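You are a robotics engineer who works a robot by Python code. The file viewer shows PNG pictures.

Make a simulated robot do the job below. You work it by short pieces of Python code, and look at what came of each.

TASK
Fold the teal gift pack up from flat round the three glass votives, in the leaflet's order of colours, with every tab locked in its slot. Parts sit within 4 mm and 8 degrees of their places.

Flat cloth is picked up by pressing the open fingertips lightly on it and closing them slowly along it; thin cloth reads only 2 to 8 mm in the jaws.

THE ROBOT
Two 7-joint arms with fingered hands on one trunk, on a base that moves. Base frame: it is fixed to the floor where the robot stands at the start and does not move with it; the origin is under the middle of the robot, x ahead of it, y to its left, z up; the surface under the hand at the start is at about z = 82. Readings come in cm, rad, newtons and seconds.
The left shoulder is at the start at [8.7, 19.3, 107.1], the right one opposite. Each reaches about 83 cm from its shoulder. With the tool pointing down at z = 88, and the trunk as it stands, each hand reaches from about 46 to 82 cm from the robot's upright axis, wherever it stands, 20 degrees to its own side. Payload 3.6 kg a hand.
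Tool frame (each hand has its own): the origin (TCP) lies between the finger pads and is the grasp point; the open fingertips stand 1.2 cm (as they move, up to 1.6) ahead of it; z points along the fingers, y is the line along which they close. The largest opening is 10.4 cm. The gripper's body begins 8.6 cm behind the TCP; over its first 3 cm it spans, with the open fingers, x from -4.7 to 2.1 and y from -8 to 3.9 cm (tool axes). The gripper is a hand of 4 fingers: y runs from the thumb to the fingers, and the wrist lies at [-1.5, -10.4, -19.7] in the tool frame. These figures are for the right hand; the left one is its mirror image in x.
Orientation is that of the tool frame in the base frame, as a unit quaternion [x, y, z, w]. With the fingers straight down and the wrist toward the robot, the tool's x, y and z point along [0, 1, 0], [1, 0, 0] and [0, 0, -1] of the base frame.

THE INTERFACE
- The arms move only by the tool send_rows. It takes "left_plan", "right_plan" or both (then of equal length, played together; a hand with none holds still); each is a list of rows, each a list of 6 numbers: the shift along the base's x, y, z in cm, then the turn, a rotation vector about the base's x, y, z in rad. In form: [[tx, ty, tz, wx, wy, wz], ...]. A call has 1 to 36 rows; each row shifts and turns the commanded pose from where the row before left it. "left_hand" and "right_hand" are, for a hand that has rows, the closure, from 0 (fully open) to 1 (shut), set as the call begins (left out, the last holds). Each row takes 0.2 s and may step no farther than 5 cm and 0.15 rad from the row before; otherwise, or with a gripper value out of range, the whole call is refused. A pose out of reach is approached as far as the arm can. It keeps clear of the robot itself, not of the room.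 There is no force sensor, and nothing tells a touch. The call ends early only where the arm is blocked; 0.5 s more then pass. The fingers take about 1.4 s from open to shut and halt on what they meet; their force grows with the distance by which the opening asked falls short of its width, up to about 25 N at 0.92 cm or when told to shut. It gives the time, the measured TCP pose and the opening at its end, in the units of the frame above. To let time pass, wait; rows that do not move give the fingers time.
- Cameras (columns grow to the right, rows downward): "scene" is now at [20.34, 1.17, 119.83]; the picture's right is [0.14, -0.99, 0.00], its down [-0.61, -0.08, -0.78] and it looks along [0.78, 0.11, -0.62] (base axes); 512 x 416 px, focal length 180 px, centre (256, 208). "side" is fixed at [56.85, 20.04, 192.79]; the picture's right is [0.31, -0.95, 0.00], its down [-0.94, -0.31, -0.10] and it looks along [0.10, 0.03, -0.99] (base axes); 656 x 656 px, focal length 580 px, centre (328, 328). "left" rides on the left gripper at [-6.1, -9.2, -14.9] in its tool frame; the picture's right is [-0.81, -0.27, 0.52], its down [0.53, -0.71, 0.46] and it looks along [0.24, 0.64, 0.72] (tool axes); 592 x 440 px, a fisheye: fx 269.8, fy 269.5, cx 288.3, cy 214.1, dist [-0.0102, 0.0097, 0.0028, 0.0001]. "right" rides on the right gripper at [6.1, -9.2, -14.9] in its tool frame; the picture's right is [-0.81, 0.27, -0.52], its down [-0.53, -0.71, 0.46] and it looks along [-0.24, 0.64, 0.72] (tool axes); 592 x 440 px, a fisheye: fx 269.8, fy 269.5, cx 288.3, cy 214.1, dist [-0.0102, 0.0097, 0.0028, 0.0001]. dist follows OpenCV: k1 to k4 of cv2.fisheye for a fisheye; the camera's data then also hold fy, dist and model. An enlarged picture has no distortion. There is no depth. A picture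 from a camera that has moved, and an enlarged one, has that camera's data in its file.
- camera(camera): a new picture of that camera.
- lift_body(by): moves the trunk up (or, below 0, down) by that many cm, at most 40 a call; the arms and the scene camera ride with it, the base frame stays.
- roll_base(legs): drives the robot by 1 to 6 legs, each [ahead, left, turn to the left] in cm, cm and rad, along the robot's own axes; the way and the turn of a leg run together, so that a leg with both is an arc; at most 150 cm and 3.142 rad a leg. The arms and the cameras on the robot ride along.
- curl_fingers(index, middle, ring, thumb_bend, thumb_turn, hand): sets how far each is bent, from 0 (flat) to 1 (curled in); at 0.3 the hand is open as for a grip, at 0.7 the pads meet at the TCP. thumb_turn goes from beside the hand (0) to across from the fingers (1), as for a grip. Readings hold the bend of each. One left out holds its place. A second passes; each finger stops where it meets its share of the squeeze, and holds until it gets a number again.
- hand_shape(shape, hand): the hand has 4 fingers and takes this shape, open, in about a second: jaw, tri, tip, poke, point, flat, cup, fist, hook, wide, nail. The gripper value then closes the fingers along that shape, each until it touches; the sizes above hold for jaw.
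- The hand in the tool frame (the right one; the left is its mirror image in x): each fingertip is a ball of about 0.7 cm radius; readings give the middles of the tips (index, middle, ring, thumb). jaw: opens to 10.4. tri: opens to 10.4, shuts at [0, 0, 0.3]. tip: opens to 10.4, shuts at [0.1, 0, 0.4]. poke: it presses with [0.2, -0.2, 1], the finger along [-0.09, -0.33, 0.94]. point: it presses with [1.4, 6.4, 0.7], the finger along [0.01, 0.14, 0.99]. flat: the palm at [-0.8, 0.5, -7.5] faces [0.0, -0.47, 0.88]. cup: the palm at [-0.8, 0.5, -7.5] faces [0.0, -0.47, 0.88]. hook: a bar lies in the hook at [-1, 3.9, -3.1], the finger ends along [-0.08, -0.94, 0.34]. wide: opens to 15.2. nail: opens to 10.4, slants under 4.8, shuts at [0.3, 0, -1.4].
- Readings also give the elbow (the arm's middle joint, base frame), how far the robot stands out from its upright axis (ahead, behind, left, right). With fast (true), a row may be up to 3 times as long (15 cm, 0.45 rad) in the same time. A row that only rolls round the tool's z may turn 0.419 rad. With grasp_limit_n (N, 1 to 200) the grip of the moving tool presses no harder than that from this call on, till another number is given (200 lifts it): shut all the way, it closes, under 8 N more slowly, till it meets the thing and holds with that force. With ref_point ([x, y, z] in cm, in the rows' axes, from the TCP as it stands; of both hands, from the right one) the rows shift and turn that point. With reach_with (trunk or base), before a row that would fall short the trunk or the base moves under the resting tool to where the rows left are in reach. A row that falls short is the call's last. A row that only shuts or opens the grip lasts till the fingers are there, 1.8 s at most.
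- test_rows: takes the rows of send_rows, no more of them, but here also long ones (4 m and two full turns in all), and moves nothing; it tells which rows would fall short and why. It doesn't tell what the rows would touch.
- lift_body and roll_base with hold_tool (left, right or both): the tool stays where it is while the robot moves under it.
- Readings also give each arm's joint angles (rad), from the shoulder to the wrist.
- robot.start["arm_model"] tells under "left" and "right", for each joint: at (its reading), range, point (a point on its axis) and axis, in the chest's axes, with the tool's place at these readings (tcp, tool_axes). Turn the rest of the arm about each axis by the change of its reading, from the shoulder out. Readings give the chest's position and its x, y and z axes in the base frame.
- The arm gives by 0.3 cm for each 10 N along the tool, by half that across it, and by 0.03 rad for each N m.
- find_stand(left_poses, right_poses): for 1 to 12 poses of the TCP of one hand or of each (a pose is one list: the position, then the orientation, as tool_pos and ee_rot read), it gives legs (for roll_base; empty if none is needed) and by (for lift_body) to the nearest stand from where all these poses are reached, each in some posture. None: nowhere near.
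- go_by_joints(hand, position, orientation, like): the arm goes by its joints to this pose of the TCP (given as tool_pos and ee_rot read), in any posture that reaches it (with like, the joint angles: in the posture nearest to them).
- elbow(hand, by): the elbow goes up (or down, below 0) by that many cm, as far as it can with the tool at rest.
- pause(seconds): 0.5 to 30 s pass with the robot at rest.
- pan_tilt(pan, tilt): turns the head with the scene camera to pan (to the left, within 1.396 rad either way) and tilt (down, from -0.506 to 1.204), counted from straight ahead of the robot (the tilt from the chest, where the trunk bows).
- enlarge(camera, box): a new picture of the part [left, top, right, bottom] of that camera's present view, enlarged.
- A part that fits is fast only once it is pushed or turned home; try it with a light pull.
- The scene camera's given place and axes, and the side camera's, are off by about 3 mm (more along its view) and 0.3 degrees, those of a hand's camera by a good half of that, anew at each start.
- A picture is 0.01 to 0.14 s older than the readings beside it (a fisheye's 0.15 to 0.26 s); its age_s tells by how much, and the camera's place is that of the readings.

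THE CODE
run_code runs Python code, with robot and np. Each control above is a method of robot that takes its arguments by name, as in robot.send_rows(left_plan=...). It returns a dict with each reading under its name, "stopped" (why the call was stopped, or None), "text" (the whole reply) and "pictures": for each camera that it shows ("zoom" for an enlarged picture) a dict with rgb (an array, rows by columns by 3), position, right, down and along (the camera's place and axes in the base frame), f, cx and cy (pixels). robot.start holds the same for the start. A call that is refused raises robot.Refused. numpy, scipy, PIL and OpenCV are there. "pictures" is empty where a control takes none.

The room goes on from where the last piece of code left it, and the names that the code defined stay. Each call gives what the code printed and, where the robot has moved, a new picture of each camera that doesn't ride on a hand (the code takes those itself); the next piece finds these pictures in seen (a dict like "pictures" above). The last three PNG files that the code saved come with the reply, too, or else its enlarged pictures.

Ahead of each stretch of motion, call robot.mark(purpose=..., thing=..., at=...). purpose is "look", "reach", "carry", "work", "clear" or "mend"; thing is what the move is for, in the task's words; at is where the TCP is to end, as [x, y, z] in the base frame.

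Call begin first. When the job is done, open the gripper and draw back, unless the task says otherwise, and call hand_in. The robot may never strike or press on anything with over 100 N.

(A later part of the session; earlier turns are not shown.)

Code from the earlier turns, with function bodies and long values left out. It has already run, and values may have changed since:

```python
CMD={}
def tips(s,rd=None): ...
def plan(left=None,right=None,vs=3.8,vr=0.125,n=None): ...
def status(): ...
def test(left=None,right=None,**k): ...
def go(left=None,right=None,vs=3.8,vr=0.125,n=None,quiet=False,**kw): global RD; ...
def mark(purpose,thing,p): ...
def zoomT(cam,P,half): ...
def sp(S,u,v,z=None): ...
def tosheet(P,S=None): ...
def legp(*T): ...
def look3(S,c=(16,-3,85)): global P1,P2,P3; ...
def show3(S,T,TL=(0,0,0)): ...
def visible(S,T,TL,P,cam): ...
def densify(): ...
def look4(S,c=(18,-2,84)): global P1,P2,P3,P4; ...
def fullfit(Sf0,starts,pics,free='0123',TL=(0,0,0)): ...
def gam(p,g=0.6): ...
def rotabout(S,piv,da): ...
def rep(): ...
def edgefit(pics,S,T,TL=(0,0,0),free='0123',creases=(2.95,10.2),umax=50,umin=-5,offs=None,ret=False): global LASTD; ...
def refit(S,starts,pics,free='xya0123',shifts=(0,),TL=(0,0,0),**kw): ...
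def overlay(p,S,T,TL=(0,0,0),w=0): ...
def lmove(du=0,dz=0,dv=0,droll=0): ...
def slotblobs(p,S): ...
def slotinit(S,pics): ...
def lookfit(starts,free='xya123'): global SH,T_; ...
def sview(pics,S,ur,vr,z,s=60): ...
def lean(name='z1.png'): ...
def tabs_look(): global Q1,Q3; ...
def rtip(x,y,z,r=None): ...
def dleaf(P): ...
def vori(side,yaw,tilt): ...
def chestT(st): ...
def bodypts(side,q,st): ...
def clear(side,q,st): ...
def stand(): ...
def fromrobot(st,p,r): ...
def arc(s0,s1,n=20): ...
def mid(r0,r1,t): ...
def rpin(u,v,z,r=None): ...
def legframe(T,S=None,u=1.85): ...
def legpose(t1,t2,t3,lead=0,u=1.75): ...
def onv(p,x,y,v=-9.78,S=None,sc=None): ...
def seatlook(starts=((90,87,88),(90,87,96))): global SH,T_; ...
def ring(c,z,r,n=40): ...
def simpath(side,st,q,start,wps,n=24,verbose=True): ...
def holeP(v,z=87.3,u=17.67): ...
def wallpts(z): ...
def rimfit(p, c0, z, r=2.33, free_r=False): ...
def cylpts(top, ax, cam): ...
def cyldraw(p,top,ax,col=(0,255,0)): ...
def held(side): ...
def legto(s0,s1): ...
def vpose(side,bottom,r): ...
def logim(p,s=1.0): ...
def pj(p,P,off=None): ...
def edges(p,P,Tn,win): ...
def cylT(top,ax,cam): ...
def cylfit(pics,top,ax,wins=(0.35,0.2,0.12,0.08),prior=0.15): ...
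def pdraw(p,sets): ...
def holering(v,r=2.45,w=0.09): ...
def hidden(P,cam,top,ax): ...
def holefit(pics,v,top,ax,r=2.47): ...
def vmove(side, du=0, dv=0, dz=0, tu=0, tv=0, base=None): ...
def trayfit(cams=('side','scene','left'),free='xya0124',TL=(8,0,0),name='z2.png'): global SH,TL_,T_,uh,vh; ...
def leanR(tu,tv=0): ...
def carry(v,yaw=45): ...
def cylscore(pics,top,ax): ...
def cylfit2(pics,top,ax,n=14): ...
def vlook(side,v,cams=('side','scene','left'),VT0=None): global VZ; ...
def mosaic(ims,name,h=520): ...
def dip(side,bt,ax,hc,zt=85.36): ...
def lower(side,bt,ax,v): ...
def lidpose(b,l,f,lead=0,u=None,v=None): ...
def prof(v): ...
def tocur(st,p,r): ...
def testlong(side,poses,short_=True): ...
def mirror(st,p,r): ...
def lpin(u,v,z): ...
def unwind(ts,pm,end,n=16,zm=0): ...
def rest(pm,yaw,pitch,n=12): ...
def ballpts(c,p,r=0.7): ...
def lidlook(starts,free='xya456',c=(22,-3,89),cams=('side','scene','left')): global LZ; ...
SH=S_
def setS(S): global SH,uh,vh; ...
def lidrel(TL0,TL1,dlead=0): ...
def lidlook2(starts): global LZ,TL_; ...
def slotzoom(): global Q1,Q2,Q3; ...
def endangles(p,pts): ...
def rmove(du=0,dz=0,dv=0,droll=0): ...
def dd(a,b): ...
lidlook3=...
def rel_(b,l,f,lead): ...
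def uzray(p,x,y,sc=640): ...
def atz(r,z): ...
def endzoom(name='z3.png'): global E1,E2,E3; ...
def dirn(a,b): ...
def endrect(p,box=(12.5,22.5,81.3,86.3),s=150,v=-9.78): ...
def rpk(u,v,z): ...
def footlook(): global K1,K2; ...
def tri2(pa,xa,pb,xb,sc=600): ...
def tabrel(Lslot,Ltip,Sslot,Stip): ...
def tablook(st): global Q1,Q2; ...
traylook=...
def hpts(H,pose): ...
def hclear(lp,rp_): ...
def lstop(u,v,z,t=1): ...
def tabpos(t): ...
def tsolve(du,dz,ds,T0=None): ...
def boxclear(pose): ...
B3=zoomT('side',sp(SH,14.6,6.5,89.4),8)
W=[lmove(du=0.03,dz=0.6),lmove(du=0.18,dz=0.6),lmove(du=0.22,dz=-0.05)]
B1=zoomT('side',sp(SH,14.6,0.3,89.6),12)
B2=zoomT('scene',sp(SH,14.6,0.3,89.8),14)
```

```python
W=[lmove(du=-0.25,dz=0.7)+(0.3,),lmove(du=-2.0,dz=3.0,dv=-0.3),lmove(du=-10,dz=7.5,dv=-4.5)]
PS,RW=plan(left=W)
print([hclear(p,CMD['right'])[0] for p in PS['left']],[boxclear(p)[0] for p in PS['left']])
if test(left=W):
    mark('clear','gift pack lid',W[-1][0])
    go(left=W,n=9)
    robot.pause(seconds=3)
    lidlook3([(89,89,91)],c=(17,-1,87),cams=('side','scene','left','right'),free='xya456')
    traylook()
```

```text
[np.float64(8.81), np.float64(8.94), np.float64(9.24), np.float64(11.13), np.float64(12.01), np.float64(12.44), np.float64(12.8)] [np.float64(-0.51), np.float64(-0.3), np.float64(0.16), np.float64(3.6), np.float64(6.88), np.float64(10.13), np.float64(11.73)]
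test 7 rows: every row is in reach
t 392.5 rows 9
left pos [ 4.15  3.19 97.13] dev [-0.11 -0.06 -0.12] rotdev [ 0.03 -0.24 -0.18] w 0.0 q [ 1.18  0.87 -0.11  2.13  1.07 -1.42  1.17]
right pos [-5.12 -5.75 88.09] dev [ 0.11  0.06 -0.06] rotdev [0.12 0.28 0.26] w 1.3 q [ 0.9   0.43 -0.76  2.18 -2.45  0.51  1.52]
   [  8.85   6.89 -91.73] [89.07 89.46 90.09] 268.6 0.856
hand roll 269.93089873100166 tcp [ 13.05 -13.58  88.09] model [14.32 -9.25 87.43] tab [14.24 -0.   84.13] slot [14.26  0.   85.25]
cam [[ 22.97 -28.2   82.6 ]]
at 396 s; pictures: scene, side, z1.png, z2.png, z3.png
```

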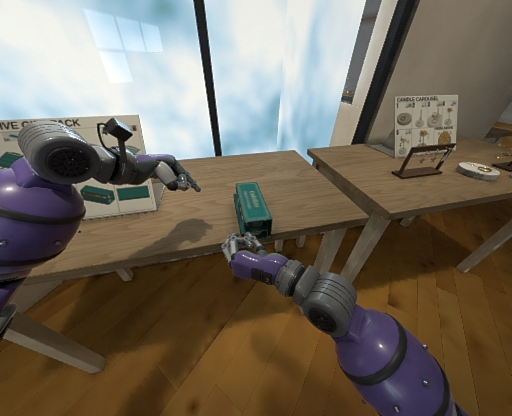

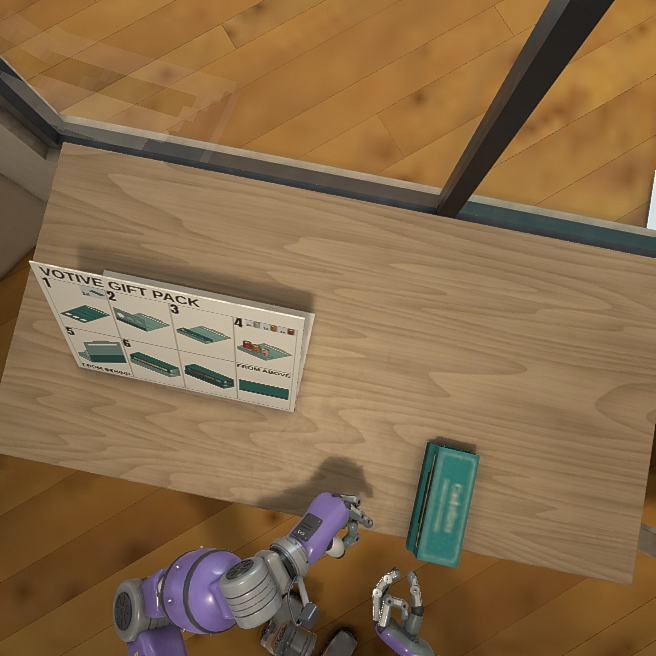

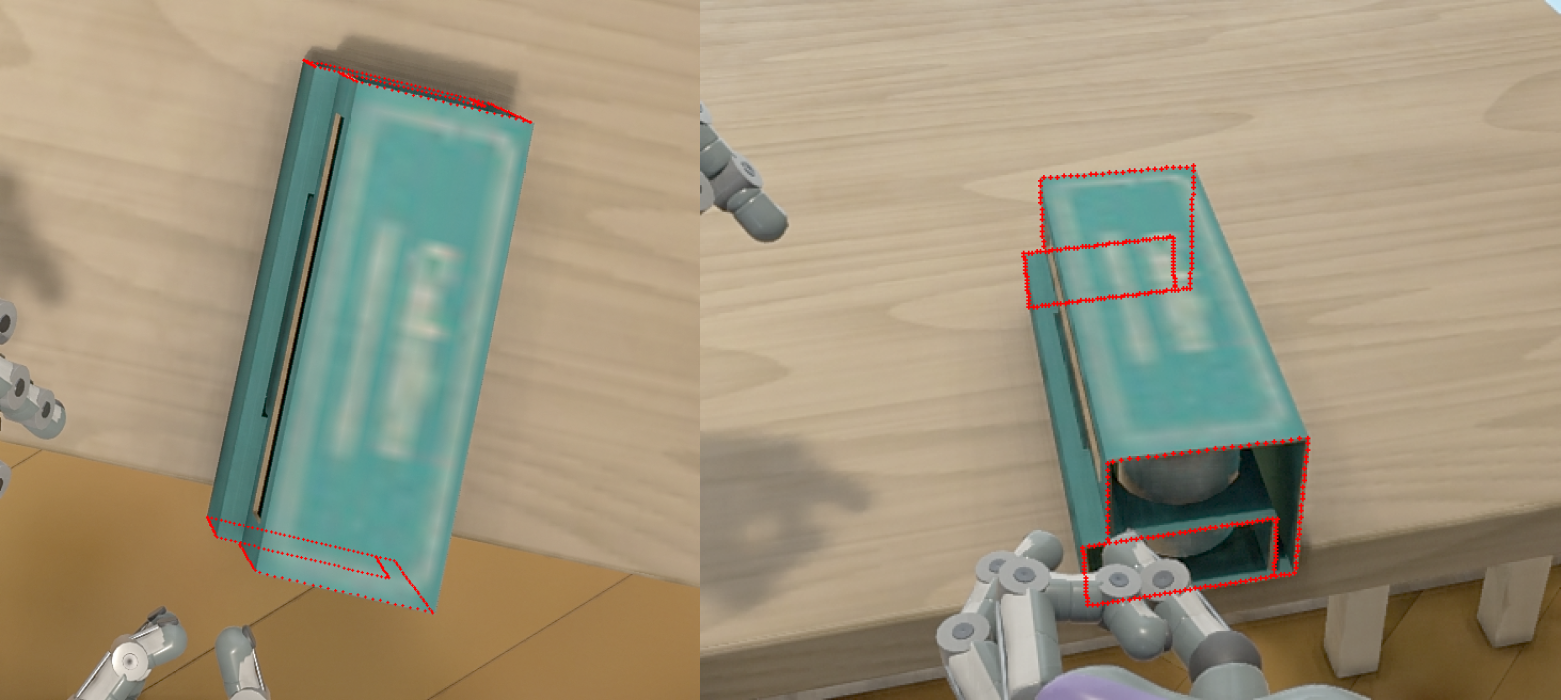

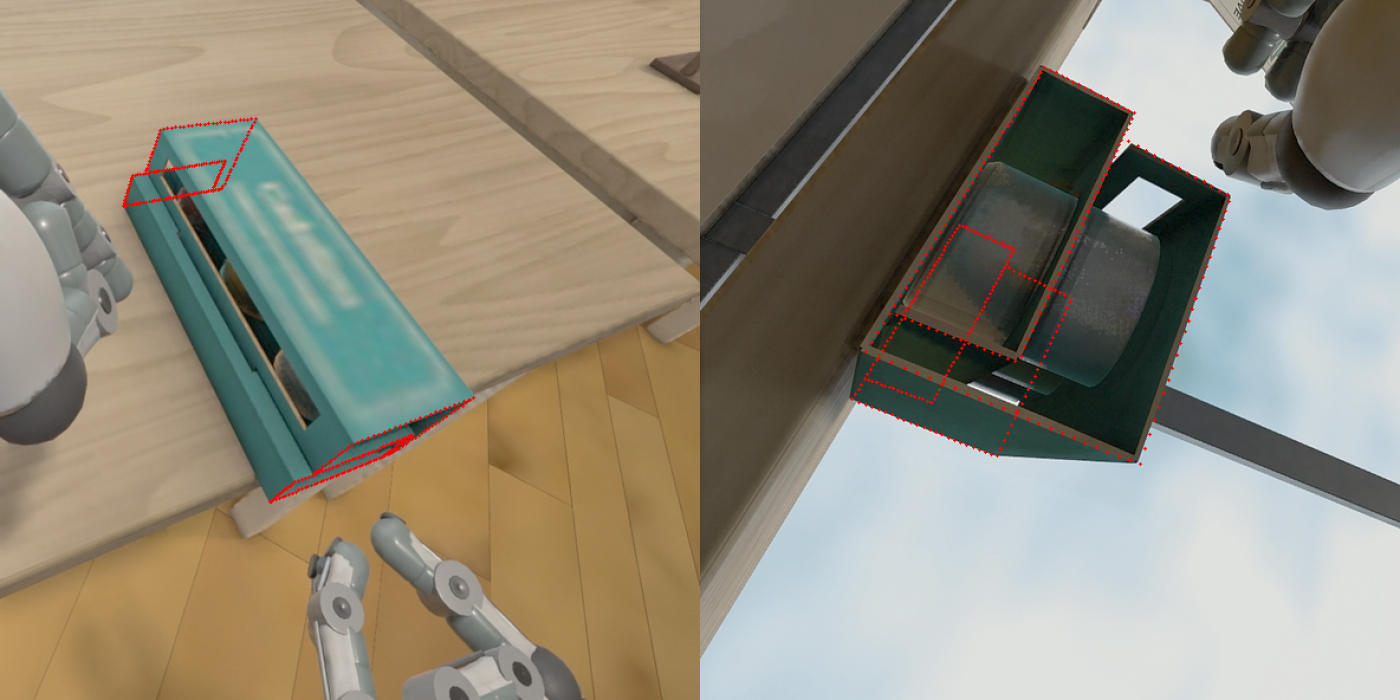

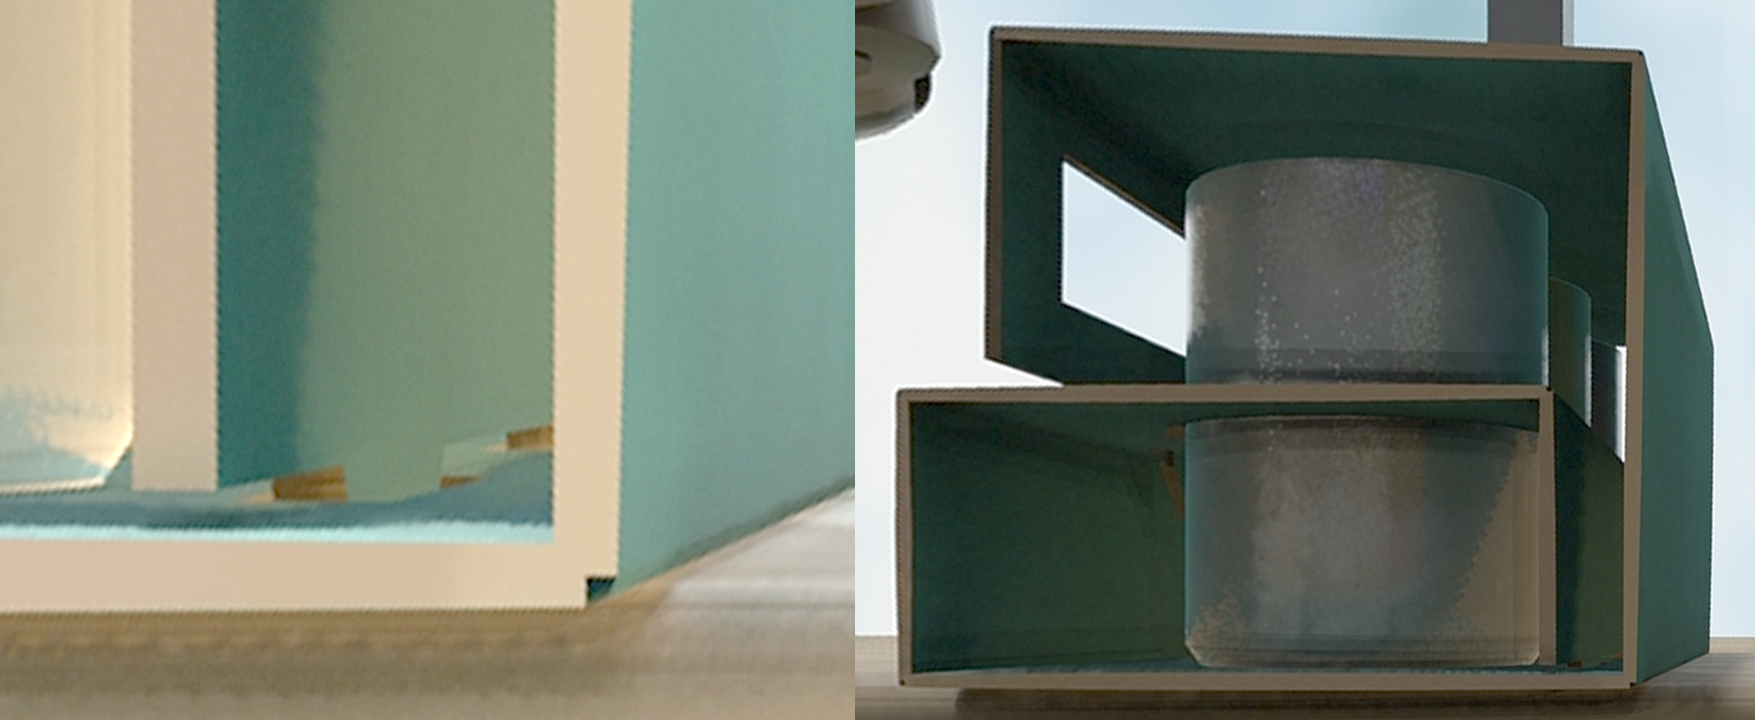

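```python
Rb=rmove(dv=-6,du=4,dz=4)
ok=test(right=[Rb])
if ok:
    mark('clear','gift pack',Rb[0])
    go(right=[Rb],n=7,right_hand=0)
    RD=robot.hand_shape(shape='jaw',hand='left')
    RD=robot.pause(seconds=8)
    status()
    lidlook3([(89,89,91)],c=(17,-1,87),cams=('side','scene','left','right'),free='xya456')
    traylook()
```

```text
test 4 rows: every row is in reach
t 397.3 rows 7
left pos [ 4.19  3.18 97.13] dev [-0.07 -0.07 -0.12] rotdev [ 0.22 -0.13 -0.31] w 0.0 q [ 1.18  0.87 -0.11  2.13  1.07 -1.42  1.17]
right pos [-11.22  -9.62  92.18] dev [0.12 0.   0.03] rotdev [0.2  0.27 0.17] w 9.85 q [ 0.81  0.62 -0.61  2.45 -2.4   0.59  1.61]
left pos [ 4.19  3.17 97.11] dev [-0.07 -0.08 -0.14] rotdev [ 0.22 -0.13 -0.31] w 10.28 q [ 1.18  0.87 -0.11  2.13  1.07 -1.42  1.17]
right pos [-11.22  -9.59  92.15] dev [ 0.12  0.03 -0.  ] rotdev [0.2  0.27 0.17] w 9.85 q [ 0.81  0.61 -0.61  2.45 -2.4   0.59  1.61]
   [  8.87   6.88 -91.81] [89.29 89.21 90.72] 269.2 0.89
hand roll 269.84757189254276 tcp [ 17.1  -19.56  92.15] model [14.31 -9.25 87.44] tab [14.27 -0.   84.14] slot [14.26  0.   85.25]
cam [[ 26.89 -34.16  86.71]]
at 406 s; pictures: scene, side, z1.png, z2.png, z3.png
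```

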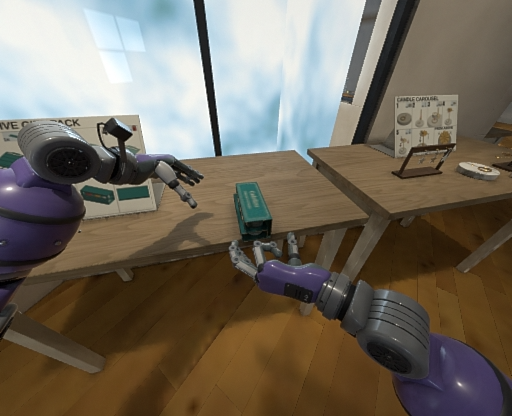

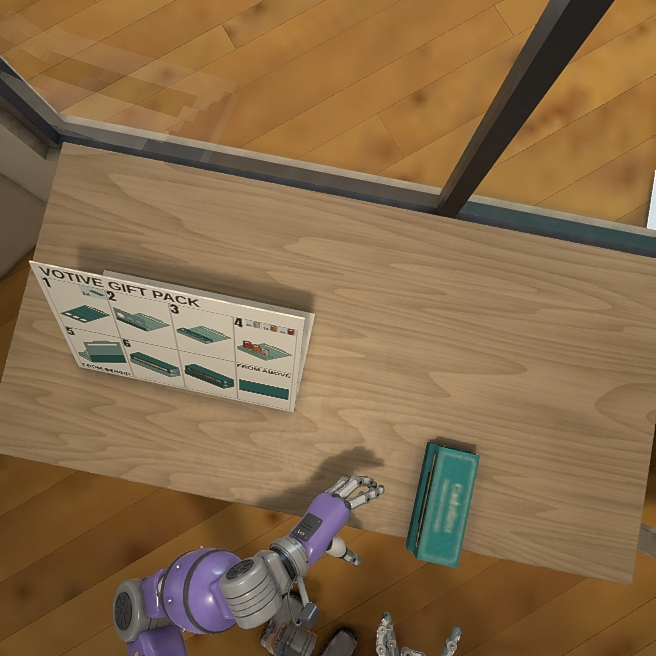

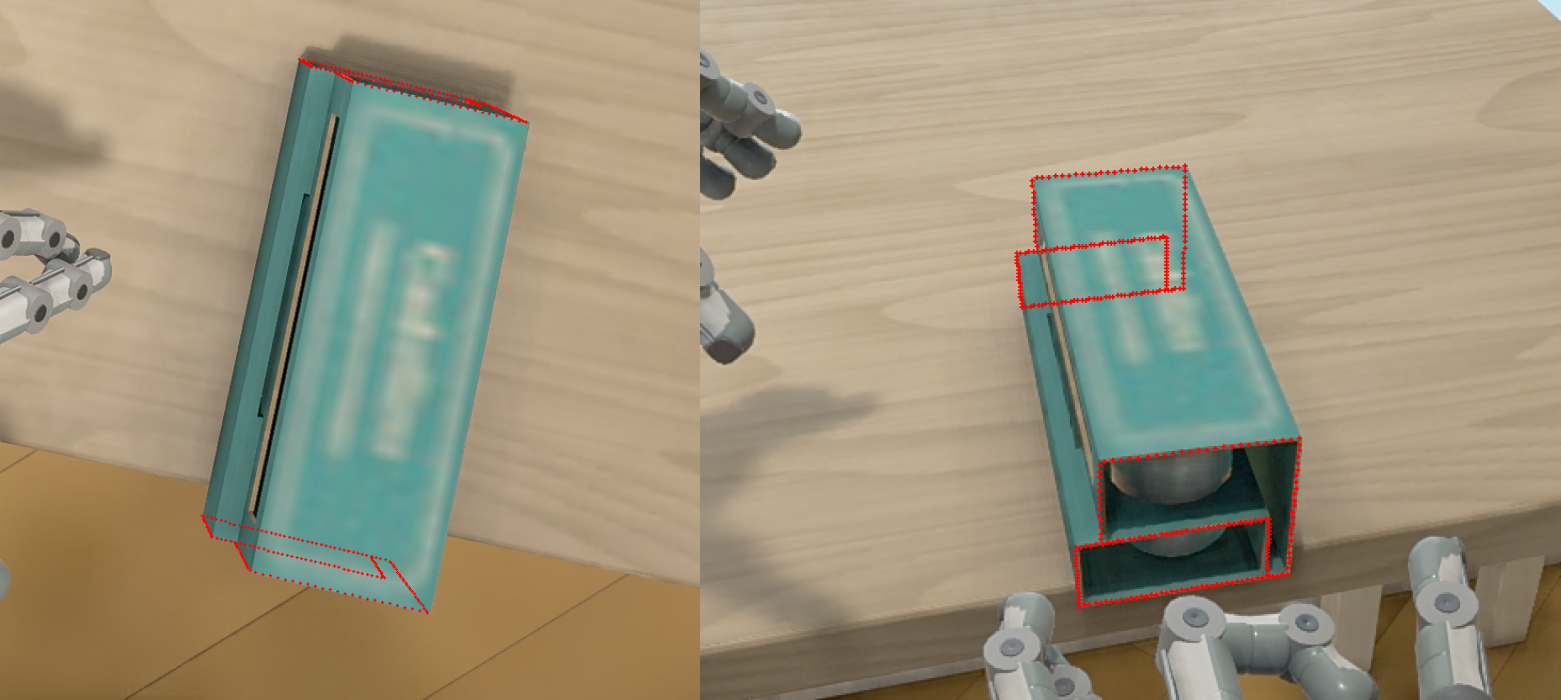

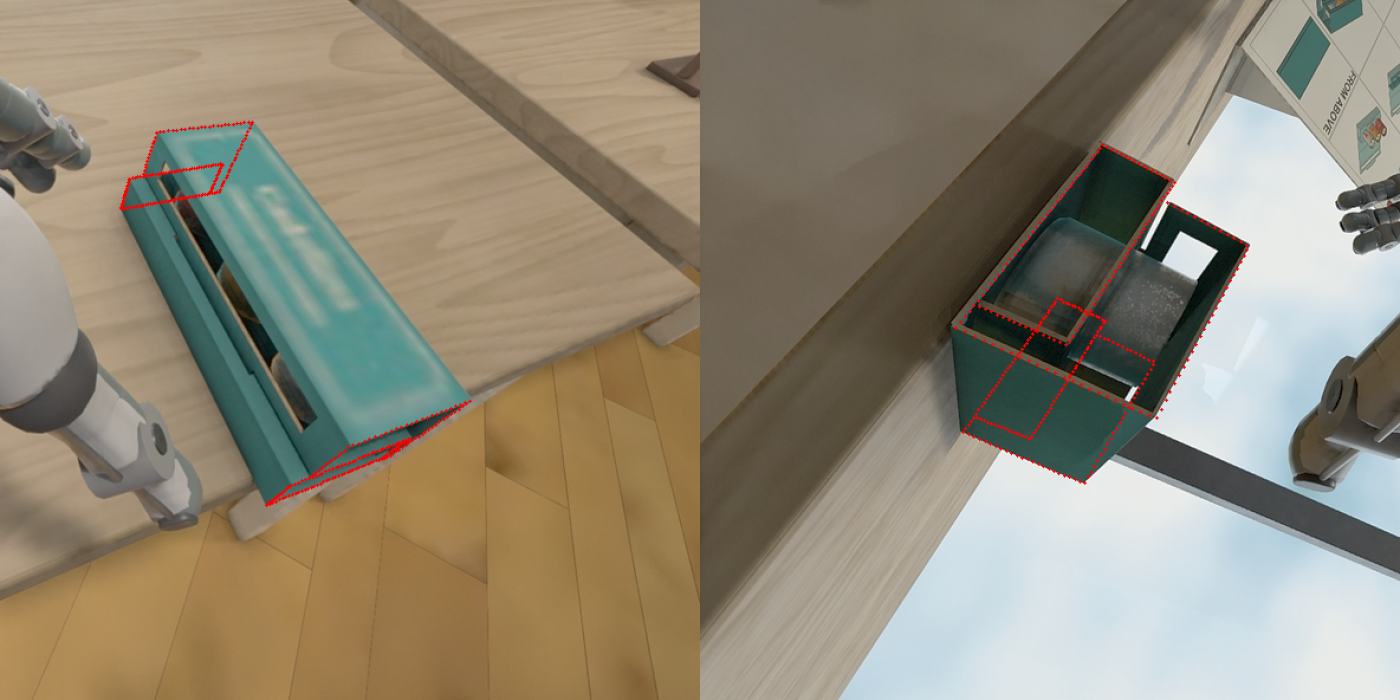

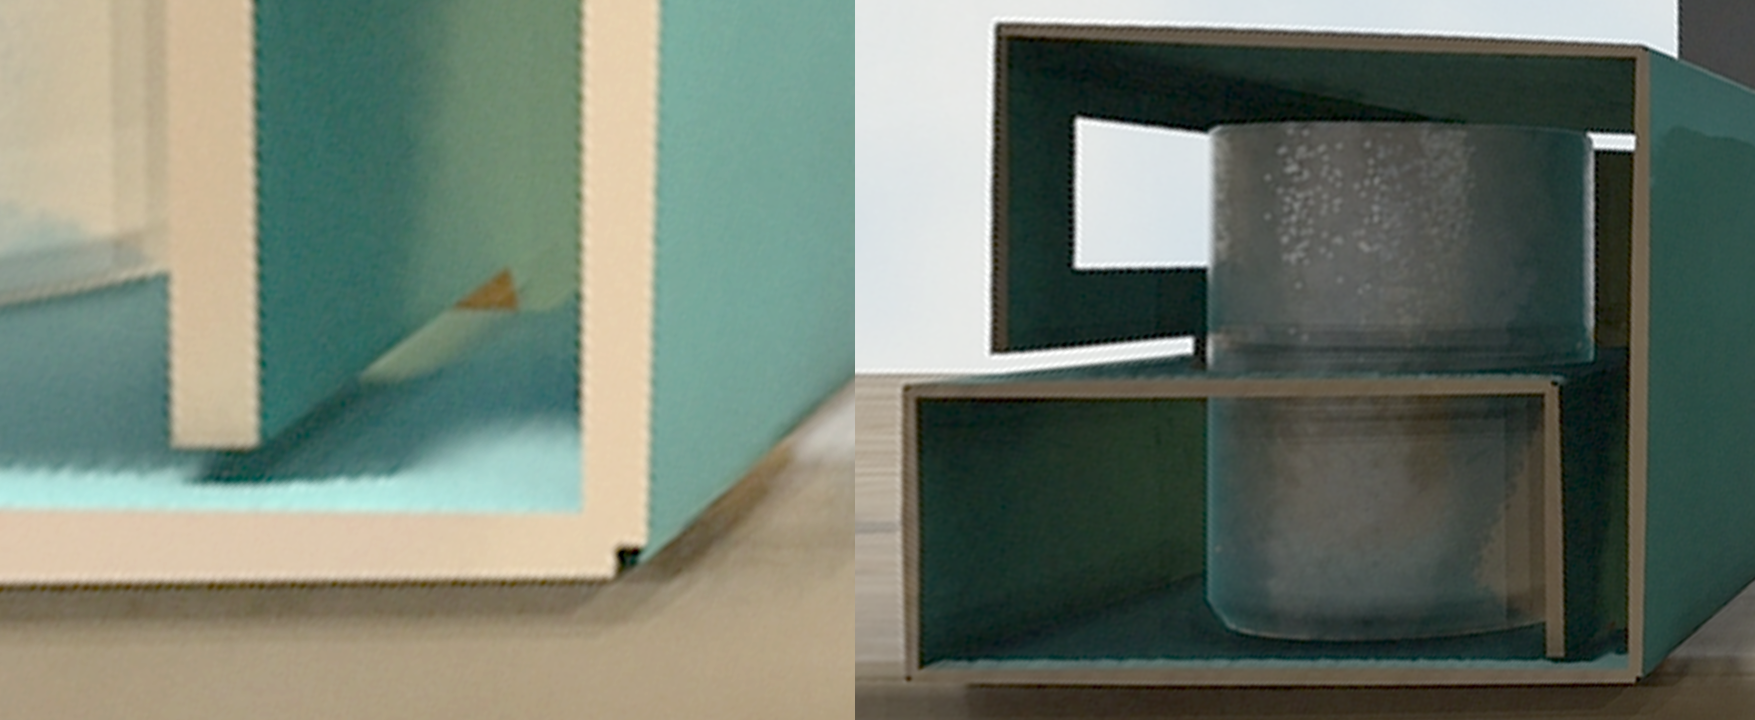

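Request:
hand_in()

```text
Handed in.
```

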